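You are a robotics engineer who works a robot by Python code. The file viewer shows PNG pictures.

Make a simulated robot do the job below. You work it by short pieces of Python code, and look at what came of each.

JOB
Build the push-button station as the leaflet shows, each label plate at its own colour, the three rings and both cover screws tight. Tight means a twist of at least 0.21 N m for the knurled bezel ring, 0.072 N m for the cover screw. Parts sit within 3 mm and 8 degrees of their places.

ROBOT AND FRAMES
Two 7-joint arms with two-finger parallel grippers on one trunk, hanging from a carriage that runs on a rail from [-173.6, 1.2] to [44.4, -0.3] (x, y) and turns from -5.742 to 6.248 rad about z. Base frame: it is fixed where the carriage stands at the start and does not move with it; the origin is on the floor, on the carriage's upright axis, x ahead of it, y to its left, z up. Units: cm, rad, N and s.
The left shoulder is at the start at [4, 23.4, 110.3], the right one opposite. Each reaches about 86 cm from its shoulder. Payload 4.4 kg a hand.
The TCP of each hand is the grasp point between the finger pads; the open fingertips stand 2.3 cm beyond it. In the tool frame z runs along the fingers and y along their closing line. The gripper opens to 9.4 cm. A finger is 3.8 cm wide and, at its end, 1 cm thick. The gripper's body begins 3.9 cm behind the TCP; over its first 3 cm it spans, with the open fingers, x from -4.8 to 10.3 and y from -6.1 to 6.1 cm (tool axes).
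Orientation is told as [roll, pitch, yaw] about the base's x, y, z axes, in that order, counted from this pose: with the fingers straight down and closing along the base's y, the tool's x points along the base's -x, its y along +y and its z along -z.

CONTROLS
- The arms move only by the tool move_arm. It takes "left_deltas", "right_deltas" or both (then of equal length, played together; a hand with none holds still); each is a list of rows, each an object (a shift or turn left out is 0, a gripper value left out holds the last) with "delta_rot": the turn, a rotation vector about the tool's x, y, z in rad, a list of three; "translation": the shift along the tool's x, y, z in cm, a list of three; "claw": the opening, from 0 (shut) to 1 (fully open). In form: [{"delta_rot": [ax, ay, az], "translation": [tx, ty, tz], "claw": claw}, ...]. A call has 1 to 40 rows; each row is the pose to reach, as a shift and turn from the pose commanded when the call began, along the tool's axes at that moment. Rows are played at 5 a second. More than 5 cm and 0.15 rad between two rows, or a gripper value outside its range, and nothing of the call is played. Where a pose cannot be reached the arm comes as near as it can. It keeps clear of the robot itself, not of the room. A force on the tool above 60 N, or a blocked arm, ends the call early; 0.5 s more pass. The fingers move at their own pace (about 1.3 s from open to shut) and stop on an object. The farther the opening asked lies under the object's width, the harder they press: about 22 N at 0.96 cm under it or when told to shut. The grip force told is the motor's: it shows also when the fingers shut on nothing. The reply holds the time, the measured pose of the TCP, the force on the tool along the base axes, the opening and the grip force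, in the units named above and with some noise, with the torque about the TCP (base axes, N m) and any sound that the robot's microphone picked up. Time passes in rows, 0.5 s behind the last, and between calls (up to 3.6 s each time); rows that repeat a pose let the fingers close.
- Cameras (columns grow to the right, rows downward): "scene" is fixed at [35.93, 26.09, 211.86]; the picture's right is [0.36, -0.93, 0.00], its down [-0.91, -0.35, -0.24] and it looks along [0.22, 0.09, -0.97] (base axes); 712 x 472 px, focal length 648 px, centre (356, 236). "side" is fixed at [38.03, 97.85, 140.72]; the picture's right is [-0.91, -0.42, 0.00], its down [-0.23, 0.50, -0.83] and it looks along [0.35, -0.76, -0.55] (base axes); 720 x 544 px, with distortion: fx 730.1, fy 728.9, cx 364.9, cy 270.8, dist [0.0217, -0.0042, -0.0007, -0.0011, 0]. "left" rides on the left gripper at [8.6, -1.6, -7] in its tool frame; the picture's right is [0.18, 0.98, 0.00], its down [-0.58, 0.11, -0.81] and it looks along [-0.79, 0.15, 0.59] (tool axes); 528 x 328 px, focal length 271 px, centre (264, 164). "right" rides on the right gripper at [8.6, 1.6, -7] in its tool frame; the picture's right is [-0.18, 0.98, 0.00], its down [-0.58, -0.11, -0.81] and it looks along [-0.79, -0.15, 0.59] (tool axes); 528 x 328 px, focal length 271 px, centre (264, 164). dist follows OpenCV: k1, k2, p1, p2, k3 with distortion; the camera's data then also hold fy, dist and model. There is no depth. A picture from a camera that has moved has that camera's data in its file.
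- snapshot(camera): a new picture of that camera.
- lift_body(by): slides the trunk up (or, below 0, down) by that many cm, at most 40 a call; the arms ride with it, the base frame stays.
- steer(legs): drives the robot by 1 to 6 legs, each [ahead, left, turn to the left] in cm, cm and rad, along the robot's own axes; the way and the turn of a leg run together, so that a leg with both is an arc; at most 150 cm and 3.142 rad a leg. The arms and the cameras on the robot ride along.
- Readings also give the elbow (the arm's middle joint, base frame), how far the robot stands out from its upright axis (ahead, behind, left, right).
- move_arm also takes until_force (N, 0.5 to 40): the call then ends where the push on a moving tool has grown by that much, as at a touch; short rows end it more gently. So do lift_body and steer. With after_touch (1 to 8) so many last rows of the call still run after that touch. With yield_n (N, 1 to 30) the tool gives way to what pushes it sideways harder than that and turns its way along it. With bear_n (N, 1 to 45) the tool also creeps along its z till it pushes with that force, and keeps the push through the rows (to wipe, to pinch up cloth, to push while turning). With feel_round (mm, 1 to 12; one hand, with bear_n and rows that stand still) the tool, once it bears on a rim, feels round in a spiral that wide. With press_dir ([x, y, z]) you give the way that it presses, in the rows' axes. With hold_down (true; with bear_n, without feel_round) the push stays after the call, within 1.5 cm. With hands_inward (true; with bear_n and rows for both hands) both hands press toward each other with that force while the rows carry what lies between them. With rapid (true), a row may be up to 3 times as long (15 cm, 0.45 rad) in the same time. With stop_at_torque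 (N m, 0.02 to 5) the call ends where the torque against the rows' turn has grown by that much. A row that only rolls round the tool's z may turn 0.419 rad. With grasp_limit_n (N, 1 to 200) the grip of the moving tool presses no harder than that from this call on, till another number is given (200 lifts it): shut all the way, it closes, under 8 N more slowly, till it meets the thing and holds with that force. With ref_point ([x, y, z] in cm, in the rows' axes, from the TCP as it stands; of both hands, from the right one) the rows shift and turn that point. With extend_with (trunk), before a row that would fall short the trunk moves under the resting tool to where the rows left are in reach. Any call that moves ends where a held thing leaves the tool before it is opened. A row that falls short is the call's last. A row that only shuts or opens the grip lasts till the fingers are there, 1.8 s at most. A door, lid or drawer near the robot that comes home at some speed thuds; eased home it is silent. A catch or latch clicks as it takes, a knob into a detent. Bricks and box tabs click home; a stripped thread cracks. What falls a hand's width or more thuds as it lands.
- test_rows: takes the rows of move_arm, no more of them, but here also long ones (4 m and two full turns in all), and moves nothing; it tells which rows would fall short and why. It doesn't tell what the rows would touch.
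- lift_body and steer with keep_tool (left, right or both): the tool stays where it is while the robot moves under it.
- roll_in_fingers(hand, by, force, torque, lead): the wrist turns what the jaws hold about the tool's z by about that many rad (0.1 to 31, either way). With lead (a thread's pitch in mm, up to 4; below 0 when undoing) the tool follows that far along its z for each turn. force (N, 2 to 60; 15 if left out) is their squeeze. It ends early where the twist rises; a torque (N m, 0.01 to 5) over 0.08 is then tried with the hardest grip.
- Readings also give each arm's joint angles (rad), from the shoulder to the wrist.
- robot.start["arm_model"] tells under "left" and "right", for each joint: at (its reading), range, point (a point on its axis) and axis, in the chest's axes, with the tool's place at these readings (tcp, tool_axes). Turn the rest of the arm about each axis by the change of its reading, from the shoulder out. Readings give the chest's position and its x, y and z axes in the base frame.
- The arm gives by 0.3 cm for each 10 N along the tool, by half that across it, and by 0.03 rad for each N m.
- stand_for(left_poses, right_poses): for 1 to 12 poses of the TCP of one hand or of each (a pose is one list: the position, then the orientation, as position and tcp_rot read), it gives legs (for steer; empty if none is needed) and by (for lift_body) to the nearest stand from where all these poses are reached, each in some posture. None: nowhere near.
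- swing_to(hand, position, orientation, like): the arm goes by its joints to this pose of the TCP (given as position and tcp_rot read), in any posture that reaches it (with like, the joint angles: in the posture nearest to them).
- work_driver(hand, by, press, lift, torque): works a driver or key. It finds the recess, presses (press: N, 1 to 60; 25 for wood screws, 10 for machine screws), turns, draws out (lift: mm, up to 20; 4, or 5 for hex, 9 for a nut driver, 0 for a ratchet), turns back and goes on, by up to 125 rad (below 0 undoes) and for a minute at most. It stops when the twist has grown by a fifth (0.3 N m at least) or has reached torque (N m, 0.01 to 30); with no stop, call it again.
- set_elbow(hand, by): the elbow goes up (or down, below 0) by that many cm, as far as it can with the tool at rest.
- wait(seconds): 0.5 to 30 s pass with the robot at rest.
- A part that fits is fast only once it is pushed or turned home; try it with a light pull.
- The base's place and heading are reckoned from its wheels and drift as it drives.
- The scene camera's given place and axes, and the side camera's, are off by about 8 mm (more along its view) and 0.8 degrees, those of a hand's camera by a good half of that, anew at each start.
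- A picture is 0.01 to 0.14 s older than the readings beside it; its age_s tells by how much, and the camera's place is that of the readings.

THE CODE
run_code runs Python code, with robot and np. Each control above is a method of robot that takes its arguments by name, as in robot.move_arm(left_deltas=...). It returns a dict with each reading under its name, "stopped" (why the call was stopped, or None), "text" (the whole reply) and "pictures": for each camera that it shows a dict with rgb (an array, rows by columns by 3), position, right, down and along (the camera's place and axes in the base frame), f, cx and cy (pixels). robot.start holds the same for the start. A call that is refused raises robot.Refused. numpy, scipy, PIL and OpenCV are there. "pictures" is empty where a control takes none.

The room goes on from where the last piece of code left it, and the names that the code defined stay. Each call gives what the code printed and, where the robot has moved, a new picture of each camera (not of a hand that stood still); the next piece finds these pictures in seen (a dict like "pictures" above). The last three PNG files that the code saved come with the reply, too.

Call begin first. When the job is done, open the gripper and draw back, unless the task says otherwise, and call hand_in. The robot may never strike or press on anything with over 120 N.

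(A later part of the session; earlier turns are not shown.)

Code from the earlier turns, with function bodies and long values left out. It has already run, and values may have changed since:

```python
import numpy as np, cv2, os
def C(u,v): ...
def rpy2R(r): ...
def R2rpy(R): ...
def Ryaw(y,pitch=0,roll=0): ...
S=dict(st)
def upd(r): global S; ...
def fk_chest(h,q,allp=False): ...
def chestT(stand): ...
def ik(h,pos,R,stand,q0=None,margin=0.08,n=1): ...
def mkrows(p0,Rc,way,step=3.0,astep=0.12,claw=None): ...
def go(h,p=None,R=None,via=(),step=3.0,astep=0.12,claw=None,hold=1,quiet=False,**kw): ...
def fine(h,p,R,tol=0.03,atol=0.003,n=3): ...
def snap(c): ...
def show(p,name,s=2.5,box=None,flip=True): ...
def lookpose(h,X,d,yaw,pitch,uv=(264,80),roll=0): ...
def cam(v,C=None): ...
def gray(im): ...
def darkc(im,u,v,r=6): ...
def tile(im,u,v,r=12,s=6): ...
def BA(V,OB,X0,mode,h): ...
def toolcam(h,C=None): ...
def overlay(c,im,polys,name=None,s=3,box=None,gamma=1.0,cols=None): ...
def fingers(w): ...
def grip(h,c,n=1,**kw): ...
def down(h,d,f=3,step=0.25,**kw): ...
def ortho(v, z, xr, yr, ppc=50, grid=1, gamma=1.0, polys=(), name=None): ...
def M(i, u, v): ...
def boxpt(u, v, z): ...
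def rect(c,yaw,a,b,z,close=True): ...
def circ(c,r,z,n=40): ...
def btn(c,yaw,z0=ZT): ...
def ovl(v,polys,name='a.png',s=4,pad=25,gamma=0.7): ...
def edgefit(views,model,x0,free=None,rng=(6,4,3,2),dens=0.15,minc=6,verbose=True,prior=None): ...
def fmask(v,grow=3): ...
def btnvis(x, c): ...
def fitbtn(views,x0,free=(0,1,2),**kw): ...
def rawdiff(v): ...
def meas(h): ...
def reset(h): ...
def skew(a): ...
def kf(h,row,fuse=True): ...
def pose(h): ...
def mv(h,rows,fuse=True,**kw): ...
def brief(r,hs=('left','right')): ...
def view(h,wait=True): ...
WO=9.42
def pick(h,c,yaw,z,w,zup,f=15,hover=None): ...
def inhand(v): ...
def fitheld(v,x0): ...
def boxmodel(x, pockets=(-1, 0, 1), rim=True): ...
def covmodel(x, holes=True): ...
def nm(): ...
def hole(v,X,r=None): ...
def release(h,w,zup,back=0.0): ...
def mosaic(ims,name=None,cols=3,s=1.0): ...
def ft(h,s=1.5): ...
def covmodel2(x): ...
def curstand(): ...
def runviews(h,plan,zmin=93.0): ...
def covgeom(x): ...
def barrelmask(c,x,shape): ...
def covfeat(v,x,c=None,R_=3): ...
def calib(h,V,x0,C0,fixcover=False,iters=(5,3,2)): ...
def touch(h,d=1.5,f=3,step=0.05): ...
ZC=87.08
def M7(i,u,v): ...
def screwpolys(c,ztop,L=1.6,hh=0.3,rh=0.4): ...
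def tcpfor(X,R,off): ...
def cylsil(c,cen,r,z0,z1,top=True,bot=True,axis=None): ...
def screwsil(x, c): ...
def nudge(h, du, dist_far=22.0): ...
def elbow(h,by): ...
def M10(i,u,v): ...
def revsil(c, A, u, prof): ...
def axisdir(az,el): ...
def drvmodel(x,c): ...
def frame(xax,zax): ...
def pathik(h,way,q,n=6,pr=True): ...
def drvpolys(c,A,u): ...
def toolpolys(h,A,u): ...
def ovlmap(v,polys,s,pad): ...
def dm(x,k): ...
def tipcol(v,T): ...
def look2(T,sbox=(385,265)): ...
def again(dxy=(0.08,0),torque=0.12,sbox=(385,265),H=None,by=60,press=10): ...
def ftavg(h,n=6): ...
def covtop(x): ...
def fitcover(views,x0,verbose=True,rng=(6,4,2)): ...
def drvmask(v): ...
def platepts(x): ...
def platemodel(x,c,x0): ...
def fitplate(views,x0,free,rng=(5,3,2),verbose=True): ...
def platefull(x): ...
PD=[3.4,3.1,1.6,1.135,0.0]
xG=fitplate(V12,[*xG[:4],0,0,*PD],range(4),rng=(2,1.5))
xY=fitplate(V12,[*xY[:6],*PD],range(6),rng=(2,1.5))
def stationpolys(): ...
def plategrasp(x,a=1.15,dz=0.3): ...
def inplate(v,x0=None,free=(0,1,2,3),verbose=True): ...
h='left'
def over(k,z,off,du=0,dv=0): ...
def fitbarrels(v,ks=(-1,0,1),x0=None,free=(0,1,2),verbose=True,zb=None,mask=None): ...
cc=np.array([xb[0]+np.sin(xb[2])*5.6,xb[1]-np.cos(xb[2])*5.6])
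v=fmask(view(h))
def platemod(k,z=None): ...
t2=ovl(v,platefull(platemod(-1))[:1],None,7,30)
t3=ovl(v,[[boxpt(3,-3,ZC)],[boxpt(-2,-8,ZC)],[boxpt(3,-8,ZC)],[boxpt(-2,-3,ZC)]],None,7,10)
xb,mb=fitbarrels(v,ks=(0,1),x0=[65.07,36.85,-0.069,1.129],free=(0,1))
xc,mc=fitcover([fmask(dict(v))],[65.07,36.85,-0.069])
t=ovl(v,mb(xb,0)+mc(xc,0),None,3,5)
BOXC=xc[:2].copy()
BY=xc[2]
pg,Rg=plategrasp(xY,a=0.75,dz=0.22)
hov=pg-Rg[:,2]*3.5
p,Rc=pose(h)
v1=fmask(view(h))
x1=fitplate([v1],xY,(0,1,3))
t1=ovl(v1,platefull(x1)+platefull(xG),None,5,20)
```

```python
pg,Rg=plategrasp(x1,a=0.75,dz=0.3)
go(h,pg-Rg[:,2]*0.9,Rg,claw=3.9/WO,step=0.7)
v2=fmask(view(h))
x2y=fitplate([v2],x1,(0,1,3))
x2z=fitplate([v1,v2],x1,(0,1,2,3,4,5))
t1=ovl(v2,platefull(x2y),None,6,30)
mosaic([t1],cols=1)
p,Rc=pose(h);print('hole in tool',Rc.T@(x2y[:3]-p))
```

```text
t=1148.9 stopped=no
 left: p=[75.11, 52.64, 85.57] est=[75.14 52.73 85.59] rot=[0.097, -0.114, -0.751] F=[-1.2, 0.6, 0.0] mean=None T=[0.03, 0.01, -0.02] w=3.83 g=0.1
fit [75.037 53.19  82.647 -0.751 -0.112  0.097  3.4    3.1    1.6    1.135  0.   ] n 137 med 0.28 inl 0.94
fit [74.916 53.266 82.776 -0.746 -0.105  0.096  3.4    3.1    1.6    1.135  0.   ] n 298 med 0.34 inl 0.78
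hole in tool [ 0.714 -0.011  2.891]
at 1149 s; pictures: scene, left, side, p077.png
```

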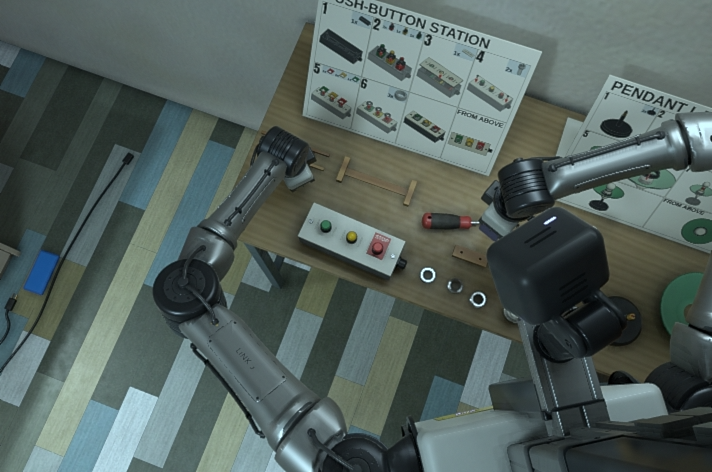

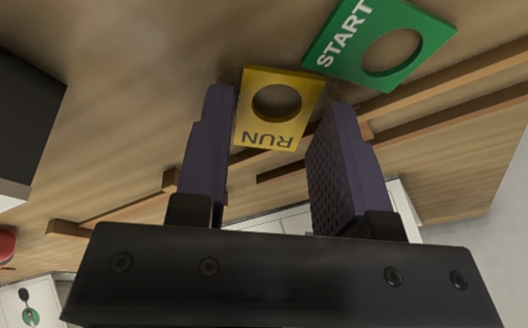

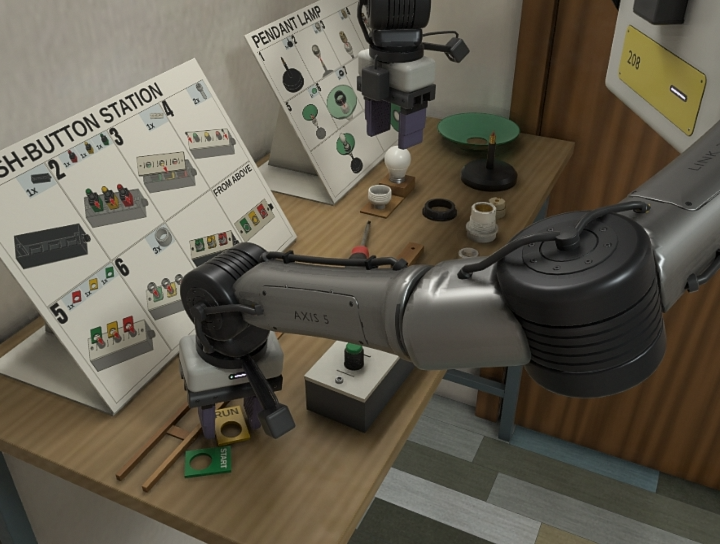

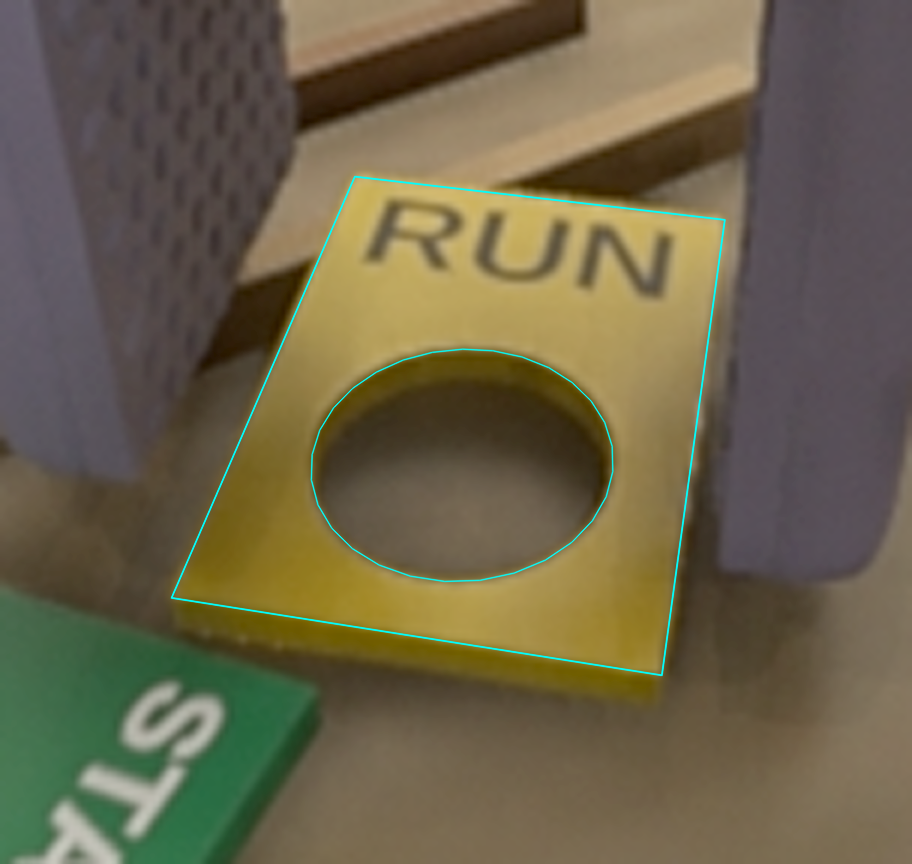

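```python
p0,_=pose(h)
rows=[{'translation':[0,0,0.12*(i+1)]} for i in range(8)]+[{'translation':[0,0,0.96]}]
r=mv(h,rows,until_force=2.0);brief(r,(h,))
p,Rc=pose(h);print('went',Rc.T@(p-p0))
v3=fmask(view(h))
x3=fitplate([v3],x2y,(0,1,3))
print('hole in tool',Rc.T@(x3[:3]-p))
mosaic([ovl(v3,platefull(x3),None,6,30)],cols=1)
```

```text
t=1151.7 stopped=stopped in row 9 (left hand): the force on the tool changed by as much
 left: p=[75.3, 52.56, 84.79] est=[75.26 52.73 84.78] rot=[0.095, -0.112, -0.751] F=[-0.6, 0.0, 0.4] mean=None T=[-0.02, 0.04, -0.02] w=3.83 g=0.3
  * stopped in row 9 (left hand): the force on the tool changed by as much as was asked; the commanded pose now lies on the row's line, as far along as the tool got
went [-0.    -0.     0.814]
fit [75.045 53.181 82.647 -0.751 -0.112  0.097  3.4    3.1    1.6    1.135  0.   ] n 96 med 0.3 inl 0.8
hole in tool [ 0.703 -0.013  2.078]
at 1152 s; pictures: scene, left, side, p078.png
```

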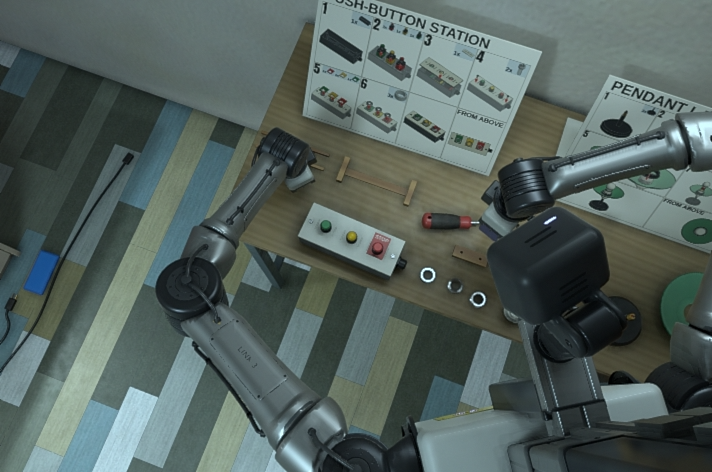

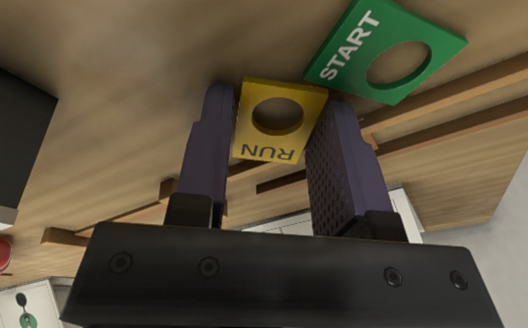

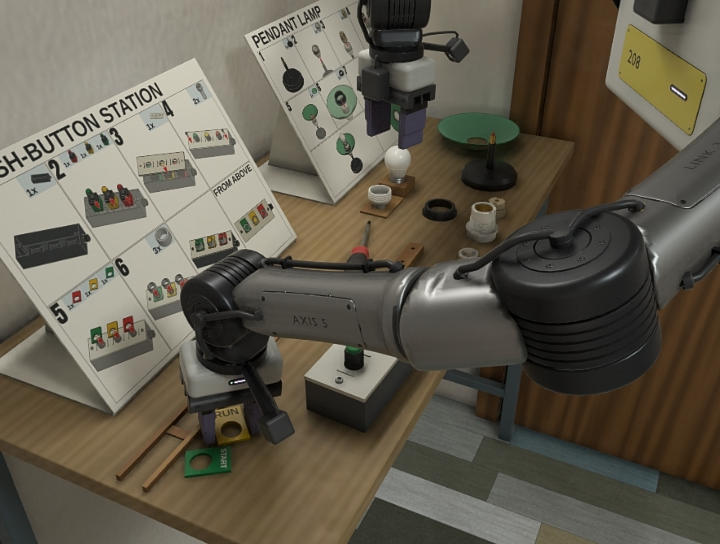

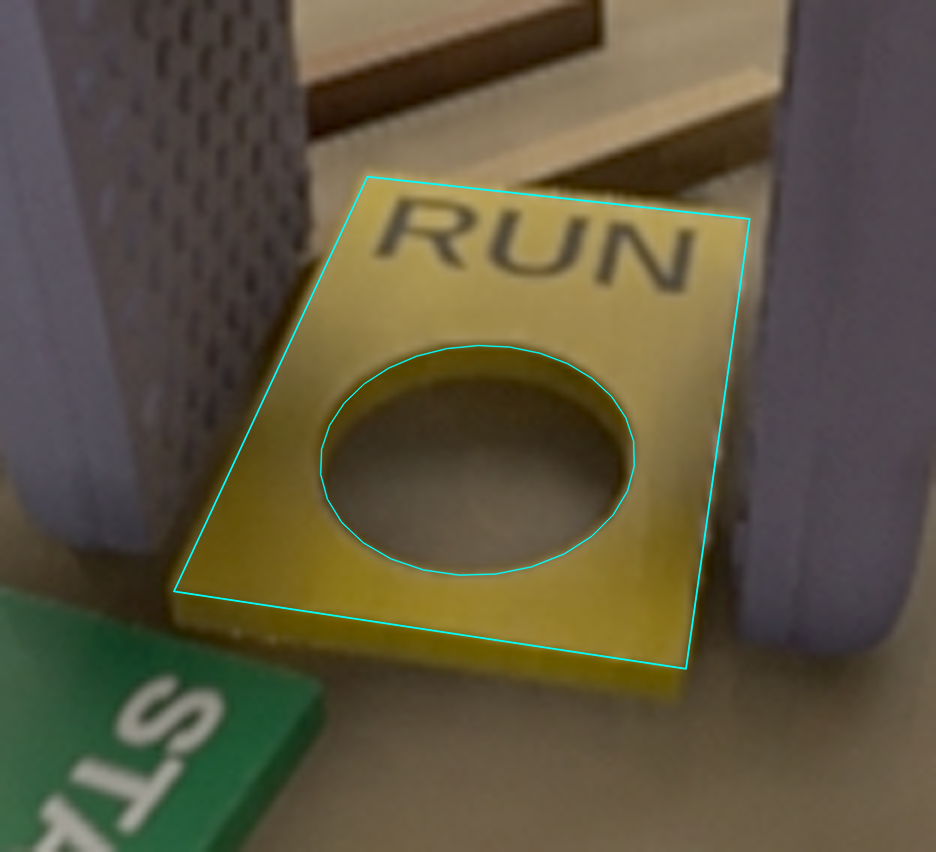

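```python
r=mv(h,[{'claw':0}]*2,grasp_limit_n=15);brief(r,(h,))
p,Rc=pose(h)
go(h,p+[0,0,2.0],Rc,step=0.5)
v=view(h);vY=v
xi,t1=inplate(v,x0=[-0.72,0,-2.05,0,0,0,3.4,3.1,1.6,1.135,0.3],free=(0,1,3))
xi2,t2=inplate(v,x0=xi,free=(0,1,2,3,4,5))
mosaic([t1,t2],cols=2)
```

```text
t=1153.6 stopped=no
 left: p=[75.3, 52.57, 84.79] est=[75.26 52.73 84.78] rot=[0.097, -0.114, -0.751] F=[0.4, -0.5, -0.4] mean=[-0.01, -0.08, 0.06] T=[-0.01, 0.02, 0.0] w=3.38 g=12.7
t=1154.8 stopped=no
 left: p=[75.36, 52.56, 86.77] est=[75.29 52.68 86.77] rot=[0.095, -0.114, -0.751] F=[0.9, -0.2, 0.2] mean=None T=[-0.04, -0.03, 0.01] w=3.38 g=12.7
fit [-0.754  0.008 -2.05  -0.005  0.     0.     3.4    3.1    1.6    1.135  0.3  ] n 145 med 0.35 inl 0.74
fit [-0.848 -0.031 -1.925 -0.005 -0.003  0.002  3.4    3.1    1.6    1.135  0.3  ] n 155 med 0.13 inl 0.91
at 1155 s; pictures: scene, left, side, p079.png
```

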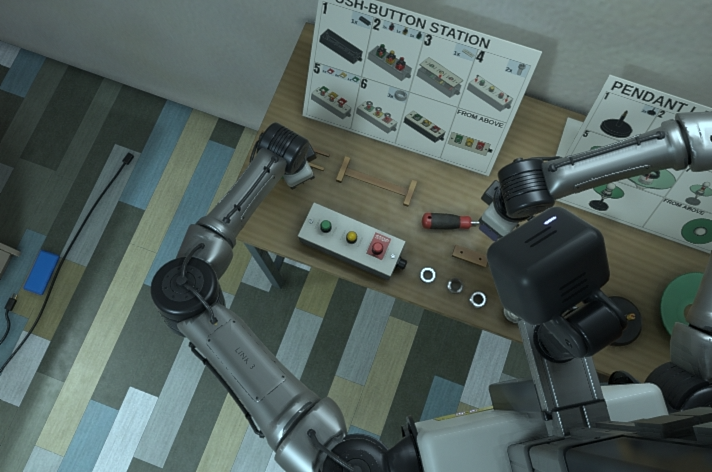

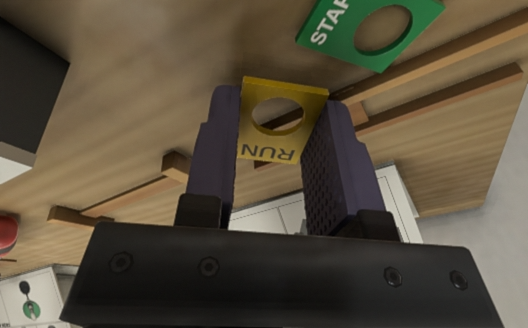

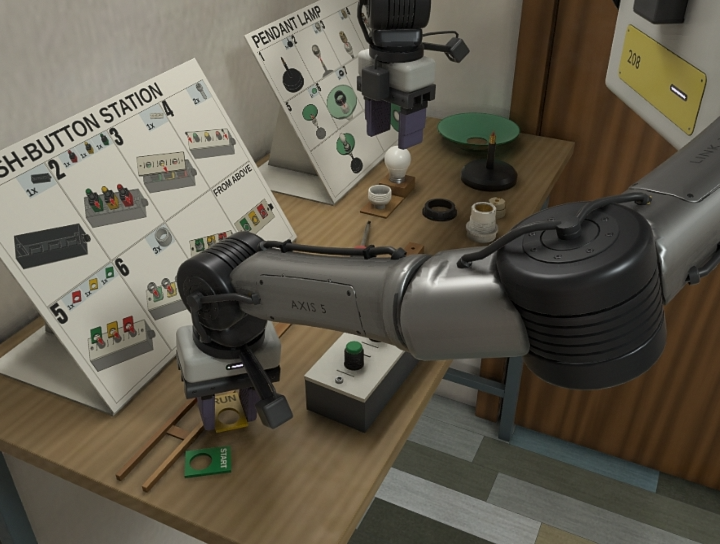

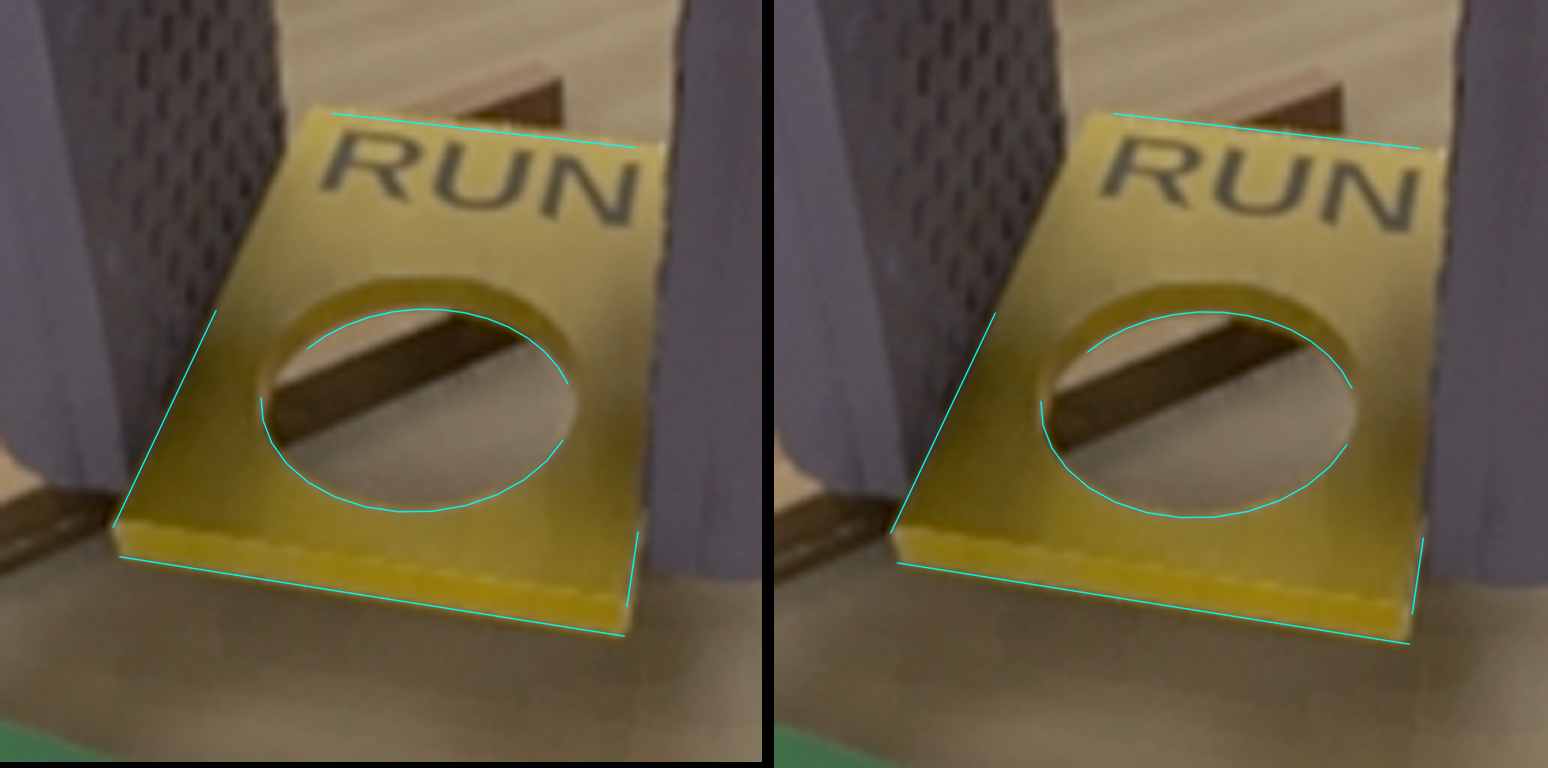

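```python
off=np.array([0.77,-0.03,2.02]);R=Ryaw(BY)
p,Rc=pose(h)
T=over(0,ZC+2.4+0.3+1.0,off)
go(h,[T[0],T[1],95],R,via=[([p[0]-0.5,p[1]-0.5,95],Ryaw(-0.6))],step=2.0,quiet=True)
go(h,T,R,step=1.0)
v=fmask(view(h))
def barrelat(v,k,zb=None):
    xb,mb=fitbarrels(v,ks=(k,),x0=[*BOXC,BY,1.129],free=(0,1),zb=zb)
    return np.array([xb[0]-np.sin(xb[2])*5.6*k,xb[1]+np.cos(xb[2])*5.6*k]),mb(xb,0)
cc,pl=barrelat(v,0);p,Rc=pose(h);print('barrel',cc,'hole',p+Rc@off)
t=ovl(v,pl+[circ(cc,1.1,ZC+2.0,24)],None,7,25)
T=tcpfor([*cc,ZC+2.0+0.2+0.3],R,off)
go(h,T,R,step=0.3,until_force=2)
v=fmask(view(h))
cc2,pl=barrelat(v,0);p,Rc=pose(h);print('barrel',cc2,'hole',p+Rc@off)
t2=ovl(v,[[[*cc2,ZC]],[[*cc2,ZC+2.4]]],None,8,45)
mosaic([t,t2],cols=2)
```

```text
t=1159.4 stopped=no
 left: p=[65.82, 36.82, 92.84] est=[65.85 36.81 92.81] rot=[-0.001, 0.001, -0.075] F=[-0.6, 0.2, -0.3] mean=None T=[0.0, -0.01, 0.01] w=3.38 g=12.3
fit [65.066 36.734 -0.07   1.129] n 40 med 0.09 inl 0.92
barrel [65.066 36.734] hole [65.078 36.833 90.794]
t=1161.3 stopped=no
 left: p=[65.87, 36.8, 91.54] est=[65.84 36.73 91.58] rot=[-0.001, 0.0, -0.075] F=[-0.4, 0.1, -0.7] mean=None T=[-0.06, 0.03, -0.02] w=3.38 g=12.5
fit [65.031 36.765 -0.07   1.129] n 27 med 0.08 inl 0.96
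barrel [65.031 36.765] hole [65.074 36.756 89.564]
at 1162 s; pictures: scene, left, side, p080.png
```

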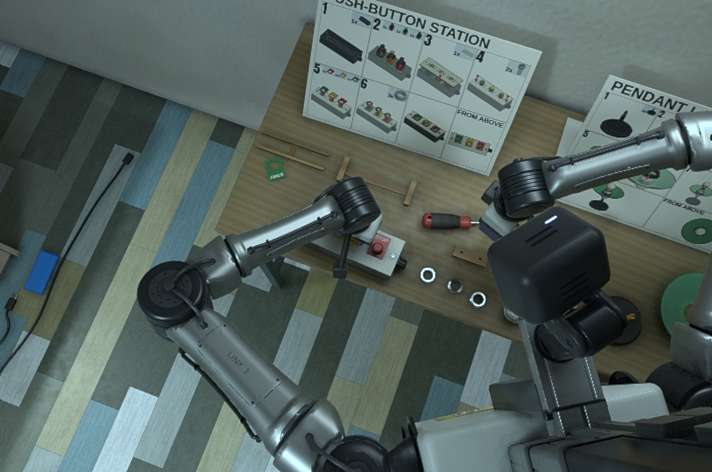

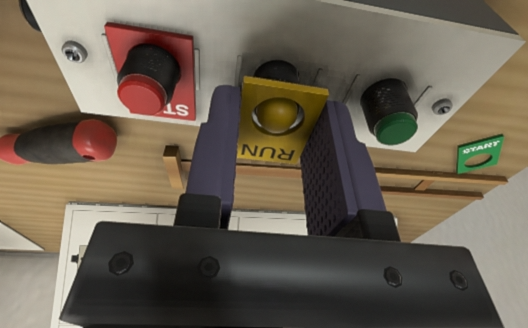

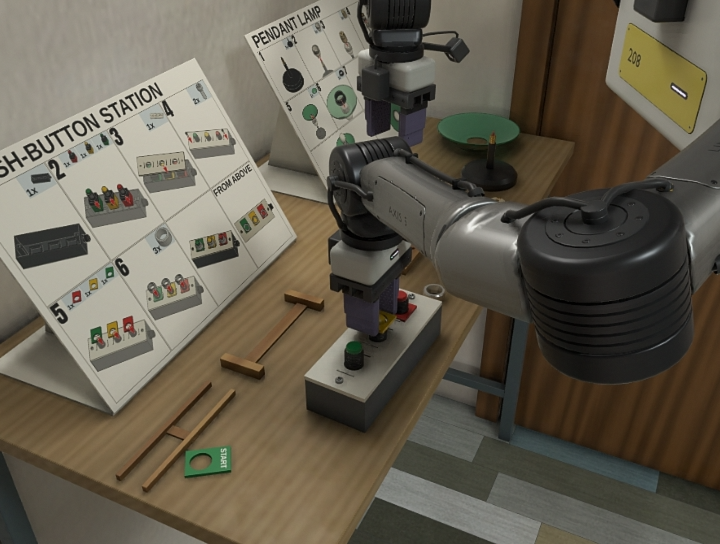

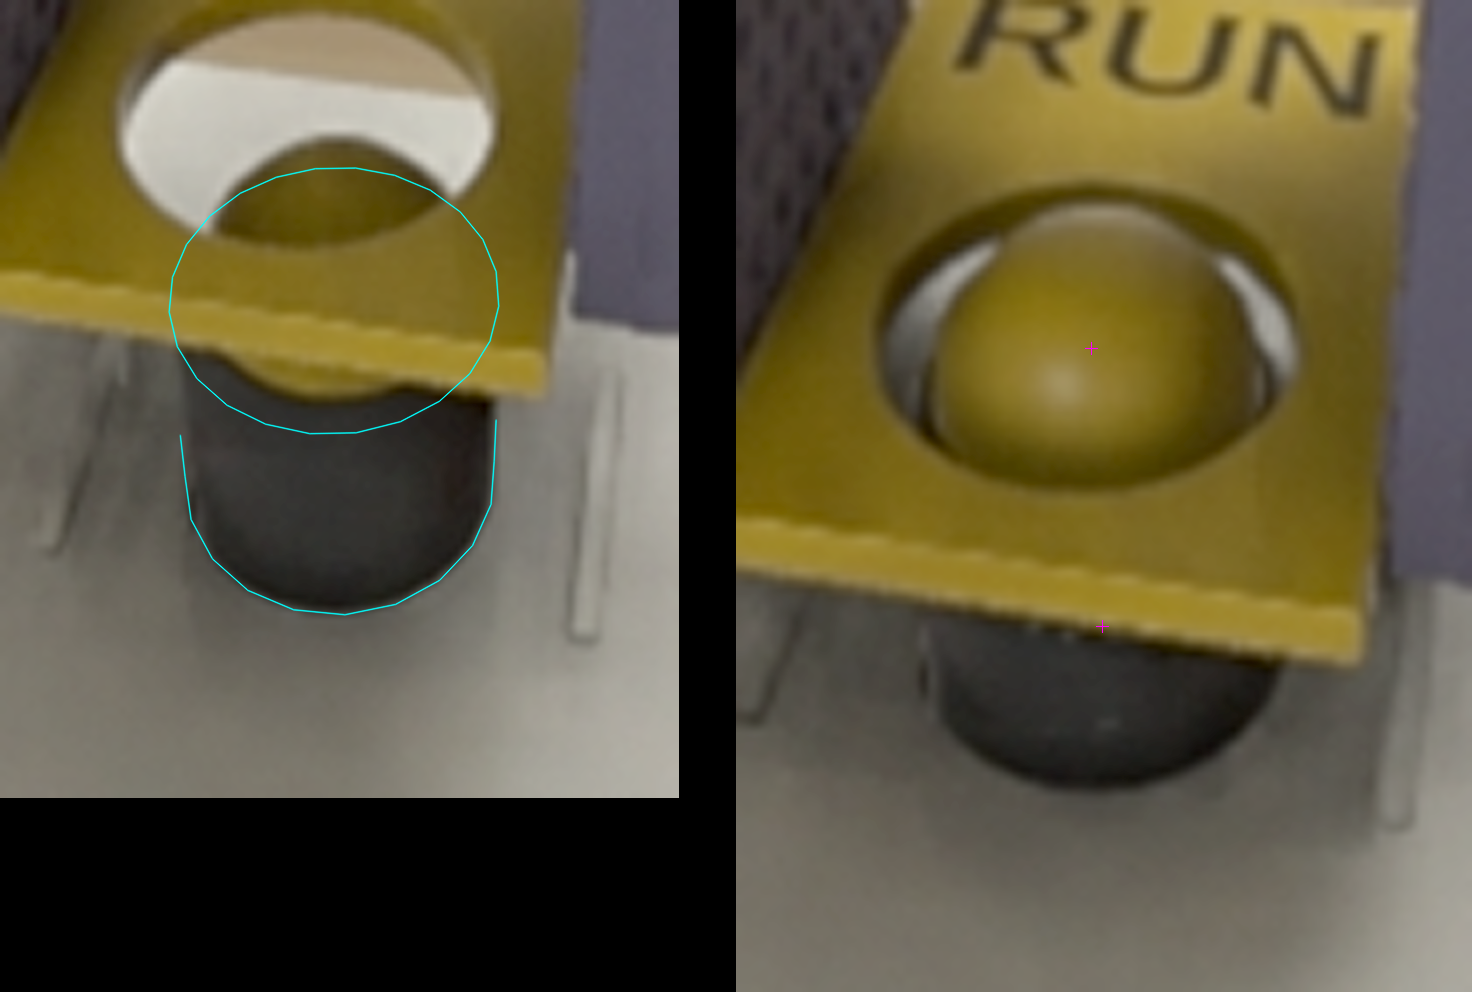

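```python
p,Rc=pose(h)
r=go(h,[p[0],p[1],89.66],Rc,step=0.15,until_force=2.0)
p,Rc=pose(h)
if p[2]<89.9:
    release(h,4.0,93.5)
v=fmask(view(h))
xc,mc=fitcover([fmask(dict(v))],[*BOXC,BY]);BOXC=xc[:2].copy();BY=xc[2]
t2=ovl(v,platefull(platemod(0))[:1]+platefull(platemod(-1))[:1],None,6,30)
mosaic([t2],cols=1)
```

```text
t=1164.8 stopped=no
 left: p=[65.87, 36.67, 89.71] est=[65.85 36.72 89.67] rot=[-0.001, 0.0, -0.075] F=[0.3, 0.4, 0.4] mean=None T=[0.02, 0.01, 0.0] w=3.38 g=12.7
t=1166.0 stopped=no
 left: p=[65.87, 36.67, 89.71] est=[65.85 36.72 89.67] rot=[-0.001, 0.0, -0.075] F=[-0.3, 0.2, -0.4] mean=[-0.28, 0.1, 0.01] T=[0.01, 0.01, -0.04] w=3.96 g=0.1
fit [65.028 36.775 -0.067] n 113 med 0.08 inl 1.0
at 1168 s; pictures: scene, left, side, p081.png
```

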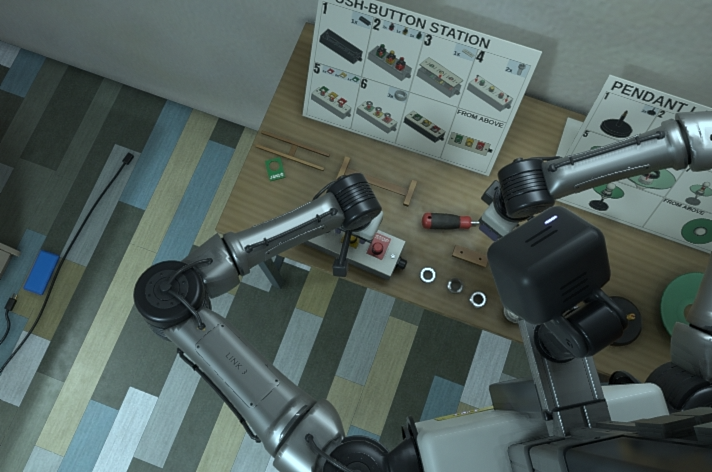

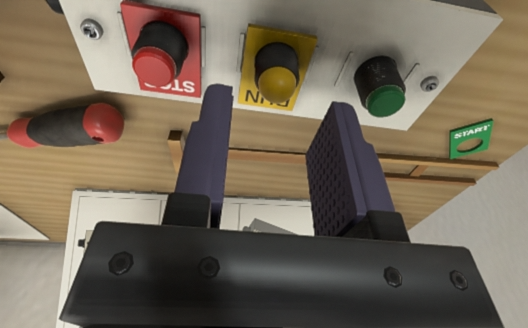

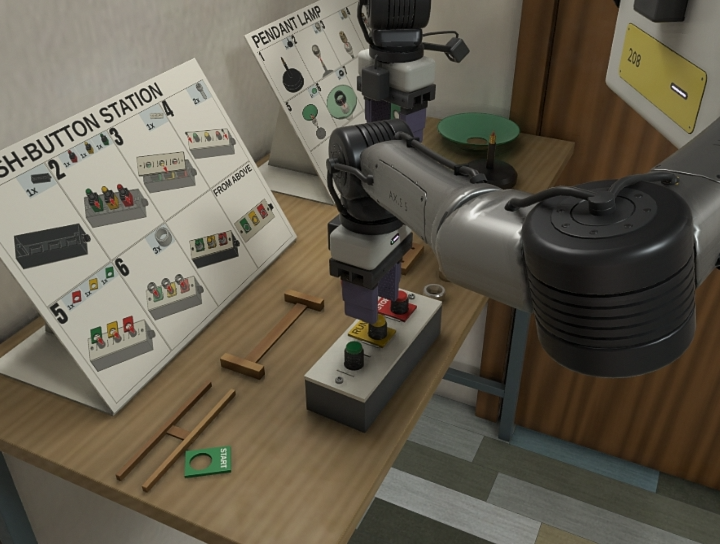

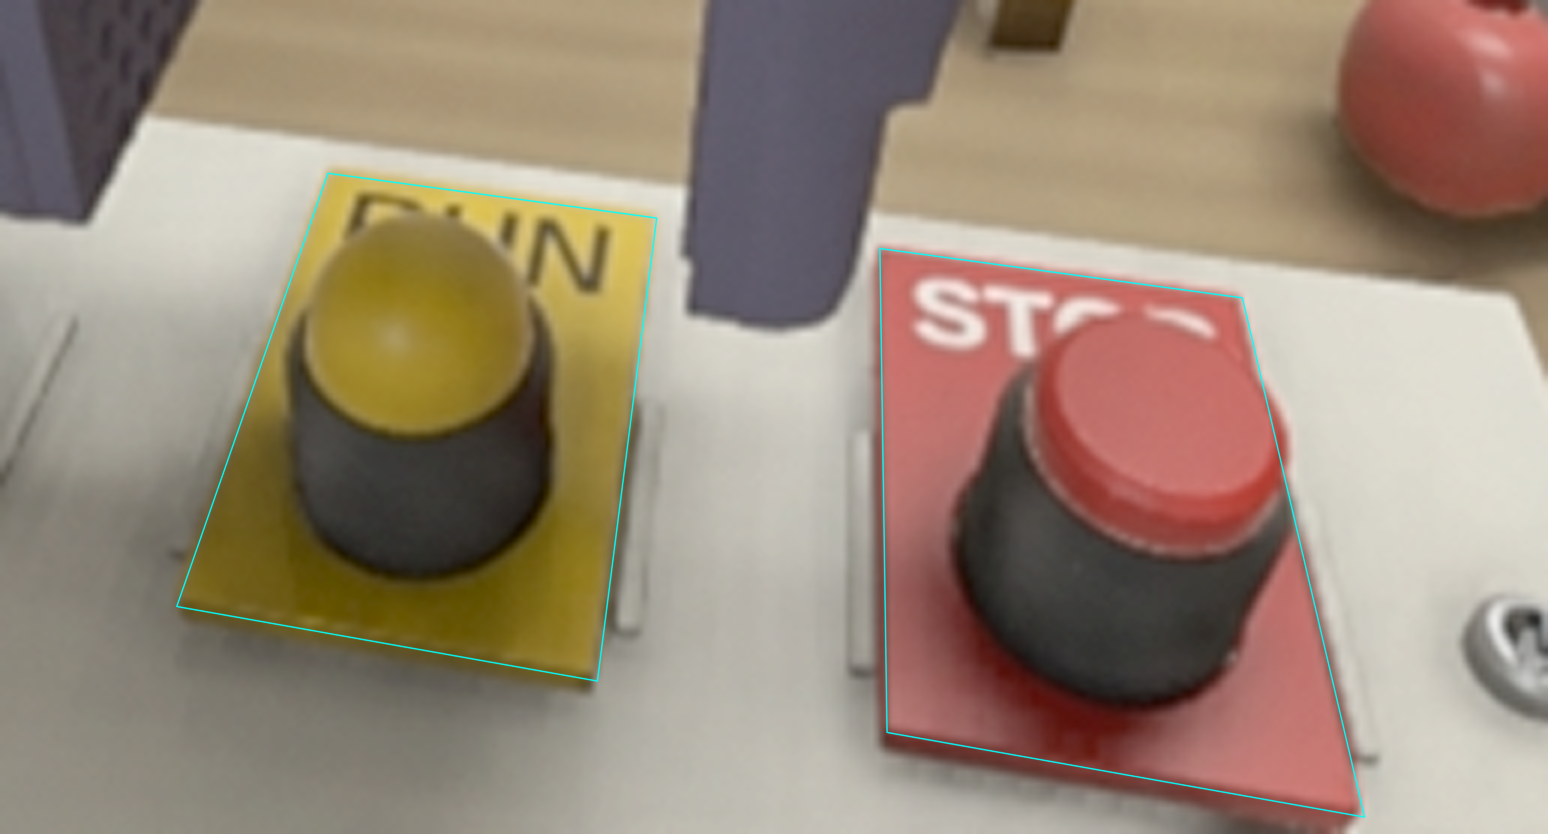

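```python
pg,Rg=plategrasp(xG,a=1.35,dz=0.27);print(pg,R2rpy(Rg))
hov=pg+[0,0,3.0]
p,Rc=pose(h)
print(ik(h,hov,Rg,curstand(),S[h+'_joint angles']))
go(h,[hov[0],hov[1],93],Rg,via=[([p[0]+1,p[1]+3,95],Rc),([70,50,95],Ryaw(-1.2))],claw=4.0/WO,step=2.5,astep=0.13)
go(h,hov,Rg,step=2)
v1=fmask(view(h))
x1=fitplate([v1],xG,(0,1,3))
t1=ovl(v1,platefull(x1),None,5,50)
mosaic([t1],cols=1)
```

```text
[74.405 57.345 84.293] [ 0.     0.    -2.535]
(np.float64(0.0013412738429280334), array([ 1.45 ,  0.593, -1.89 ,  1.154,  1.637, -1.177, -2.525]))
t=1172.3 stopped=no
 left: p=[74.57, 57.37, 93.0] est=[74.5  57.36 93.  ] rot=[-0.001, -0.005, -2.534] F=[-0.3, -0.7, 0.2] mean=None T=[0.01, 0.01, -0.01] w=3.96 g=0.1
t=1173.6 stopped=no
 left: p=[74.4, 57.35, 87.3] est=[74.4  57.35 87.3 ] rot=[0.0, 0.003, -2.538] F=[-0.2, 0.0, 0.2] mean=None T=[-0.01, 0.02, -0.01] w=3.96 g=0.0
fit [75.567 58.067 82.263 -2.534  0.     0.     3.4    3.1    1.6    1.135  0.   ] n 159 med 0.16 inl 0.91
at 1174 s; pictures: scene, left, side, p082.png
```

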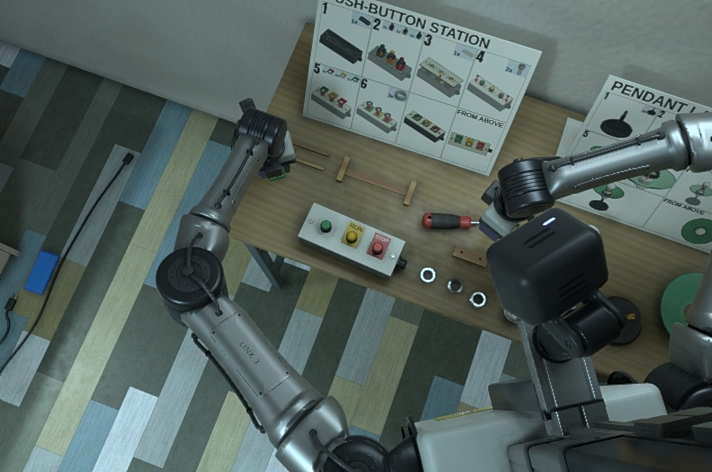

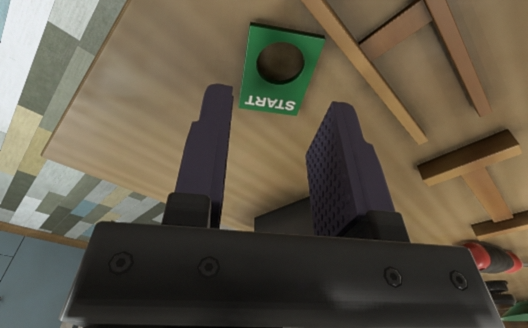

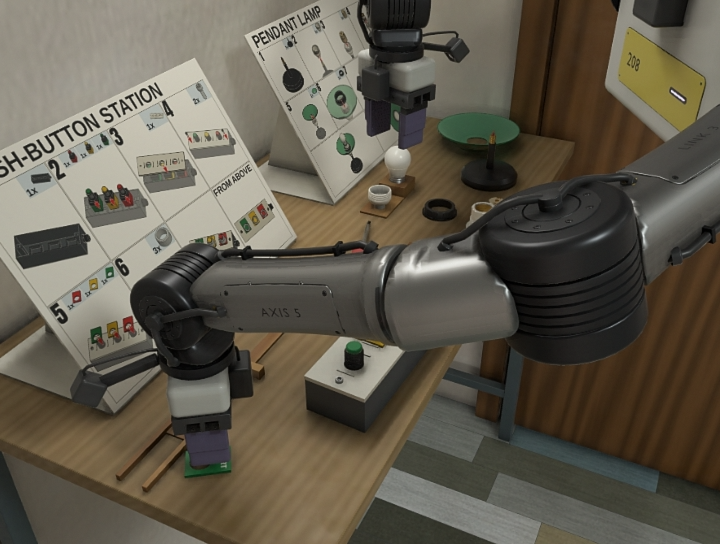

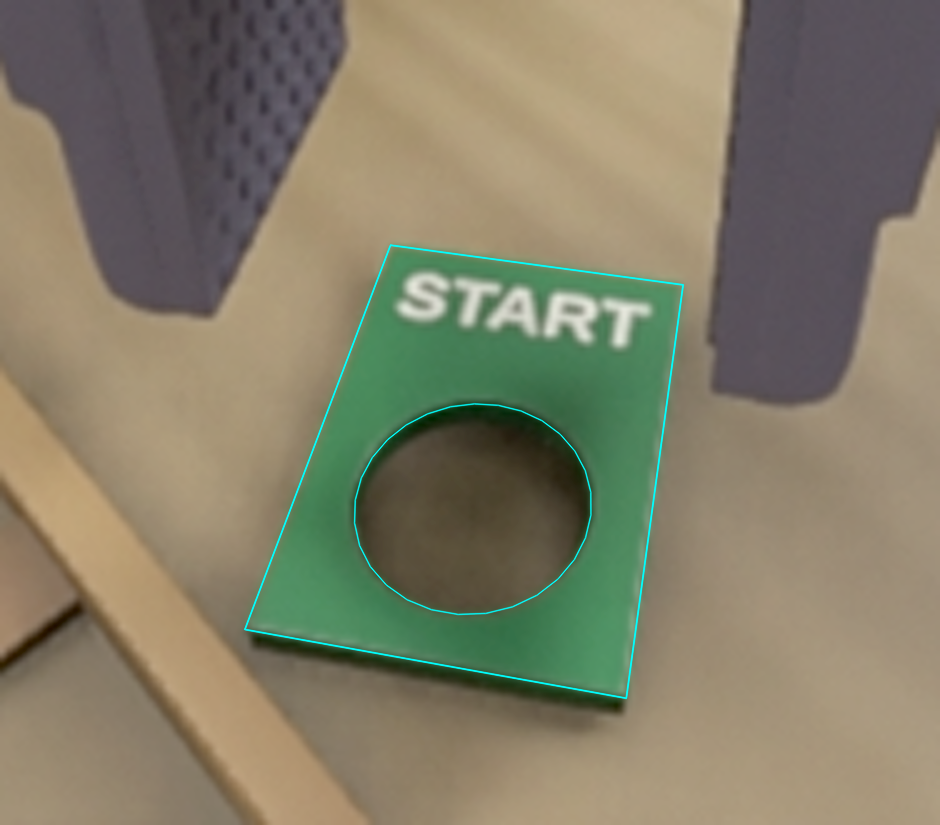

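```python
pg,Rg=plategrasp(x1,a=1.35,dz=0.3)
go(h,[pg[0],pg[1],85.1],Rg,step=0.7,until_force=3,quiet=True)
r=down(h,1.0,f=2.0,step=0.12)
p,Rc=pose(h)
v3=fmask(view(h));x3=fitplate([v3],x1,(0,1,3));print('hole in tool',Rc.T@(x3[:3]-p))
t0=ovl(v3,platefull(x3),None,5,30);ims=[t0]
if p[2]<84.45:
    r=mv(h,[{'claw':0}]*2,grasp_limit_n=15);brief(r,(h,))
    go(h,p+[0,0,2.0],Rc,step=0.5)
    v=view(h);vG=v
    xi2,t2=inplate(v,x0=[-1.42,0,-1.92,0,0,0,3.4,3.1,1.6,1.135,0.3],free=(0,1,2,3,4,5));ims.append(t2)
mosaic(ims,cols=2)
```

```text
t=1177.9 stopped=stopped in row 9 (left hand): the force on the tool changed by as much
 left: p=[74.39, 57.15, 84.24] est=[74.43 57.32 84.24] rot=[0.0, 0.003, -2.538] F=[-0.5, 0.0, 0.2] mean=None T=[0.01, -0.02, -0.01] w=3.96 g=0.0
  * stopped in row 9 (left hand): the force on the tool changed by as much as was asked; the commanded pose now lies on the row's line, as far along as the tool got
fit [75.506 58.094 82.263 -2.54   0.     0.     3.4    3.1    1.6    1.135  0.   ] n 123 med 0.19 inl 0.93
hole in tool [ 1.327 -0.025  1.977]
t=1179.8 stopped=no
 left: p=[74.39, 57.16, 84.25] est=[74.43 57.32 84.24] rot=[0.0, 0.004, -2.536] F=[-0.3, 0.1, 0.0] mean=[-0.02, 0.19, -0.03] T=[0.02, 0.02, 0.02] w=3.36 g=12.0
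t=1180.9 stopped=no
 left: p=[74.44, 57.45, 86.29] est=[74.43 57.35 86.27] rot=[0.0, 0.004, -2.536] F=[0.4, -0.3, 0.3] mean=None T=[0.02, 0.0, 0.0] w=3.36 g=12.9
fit [-1.365  0.007 -1.97  -0.006 -0.007 -0.012  3.4    3.1    1.6    1.135  0.3  ] n 148 med 0.18 inl 0.95
at 1181 s; pictures: scene, left, side, p083.png
```

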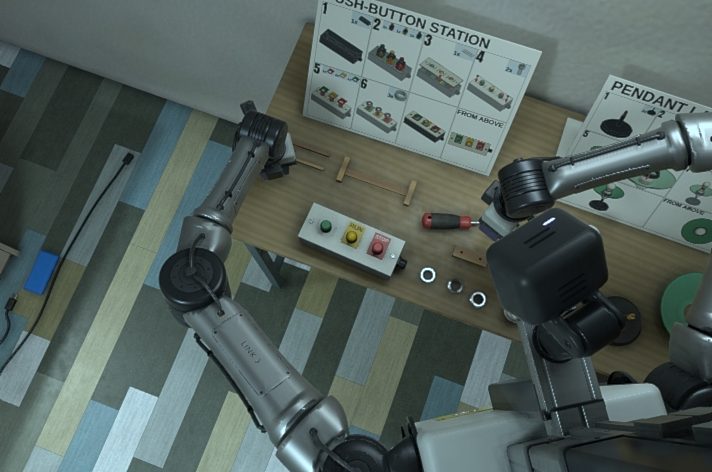

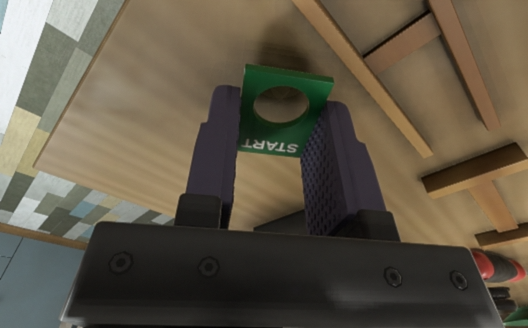

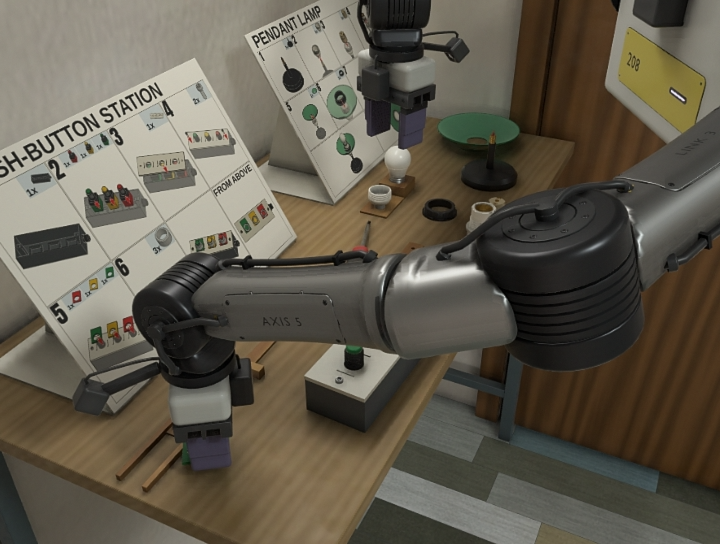

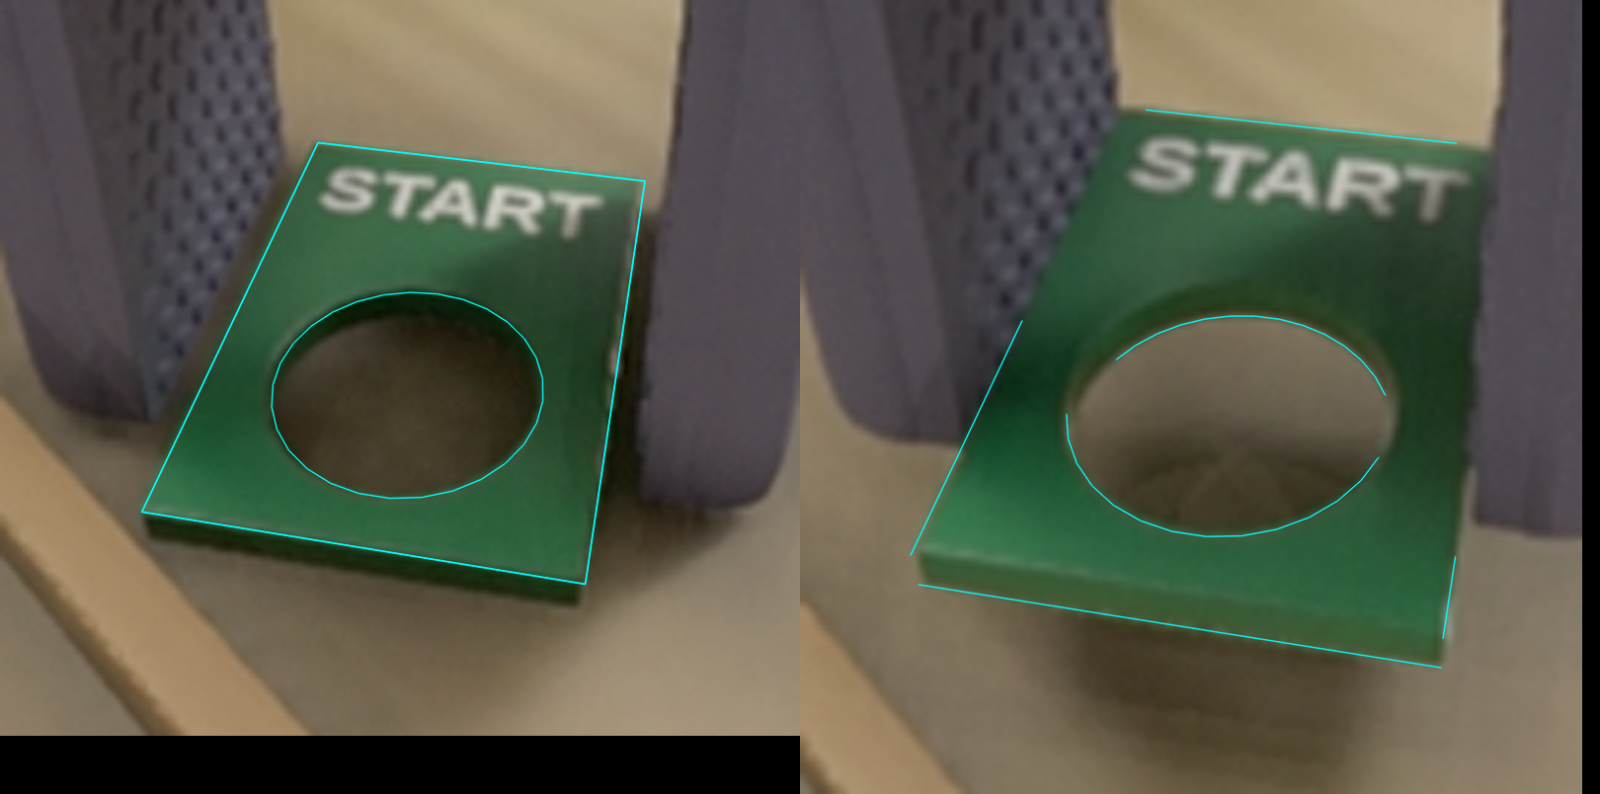

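```python
off=np.array([1.35,0.0,2.0]);R=Ryaw(BY)
p,Rc=pose(h)
T=over(1,ZC+2.4+0.3+1.0,off)
go(h,[T[0],T[1],95],R,via=[([p[0]-0.5,p[1]-0.5,95],Rc),([70,50,95],Ryaw(-1.2))],step=2.5,astep=0.12,quiet=True)
go(h,T,R,step=1.0)
v=fmask(view(h))
cc,pl=barrelat(v,1);p,Rc=pose(h);print('barrel',cc,'hole',p+Rc@off)
t=ovl(v,pl+[circ(cc,1.1,ZC+2.0,24)],None,7,25)
T=tcpfor([cc[0]-0.02,cc[1]+0.01,ZC+2.0+0.2+0.3],R,off)
go(h,T,R,step=0.3,until_force=2)
v=fmask(view(h))
cc2,pl=barrelat(v,1);p,Rc=pose(h);print('barrel',cc2,'hole',p+Rc@off)
t2=ovl(v,[[[*cc2,ZC]],[[*cc2,ZC+2.4]]],None,8,45)
mosaic([t,t2],cols=2)
```

```text
t=1188.1 stopped=no
 left: p=[66.64, 42.27, 92.78] est=[66.71 42.27 92.78] rot=[0.003, -0.006, -0.066] F=[-0.1, -0.6, 0.0] mean=None T=[0.02, -0.01, 0.01] w=3.36 g=12.5
fit [65.02  36.781 -0.067  1.129] n 39 med 0.14 inl 1.0
barrel [65.397 42.368] hole [65.362 42.363 90.78 ]
t=1189.8 stopped=no
 left: p=[66.74, 42.24, 91.62] est=[66.73 42.27 91.59] rot=[0.003, -0.004, -0.066] F=[-0.3, -0.1, 0.3] mean=None T=[0.03, -0.03, 0.01] w=3.36 g=12.3
fit [65.101 36.735 -0.067  1.129] n 26 med 0.1 inl 0.88
barrel [65.478 42.322] hole [65.382 42.365 89.592]
at 1190 s; pictures: scene, left, side, p084.png
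```

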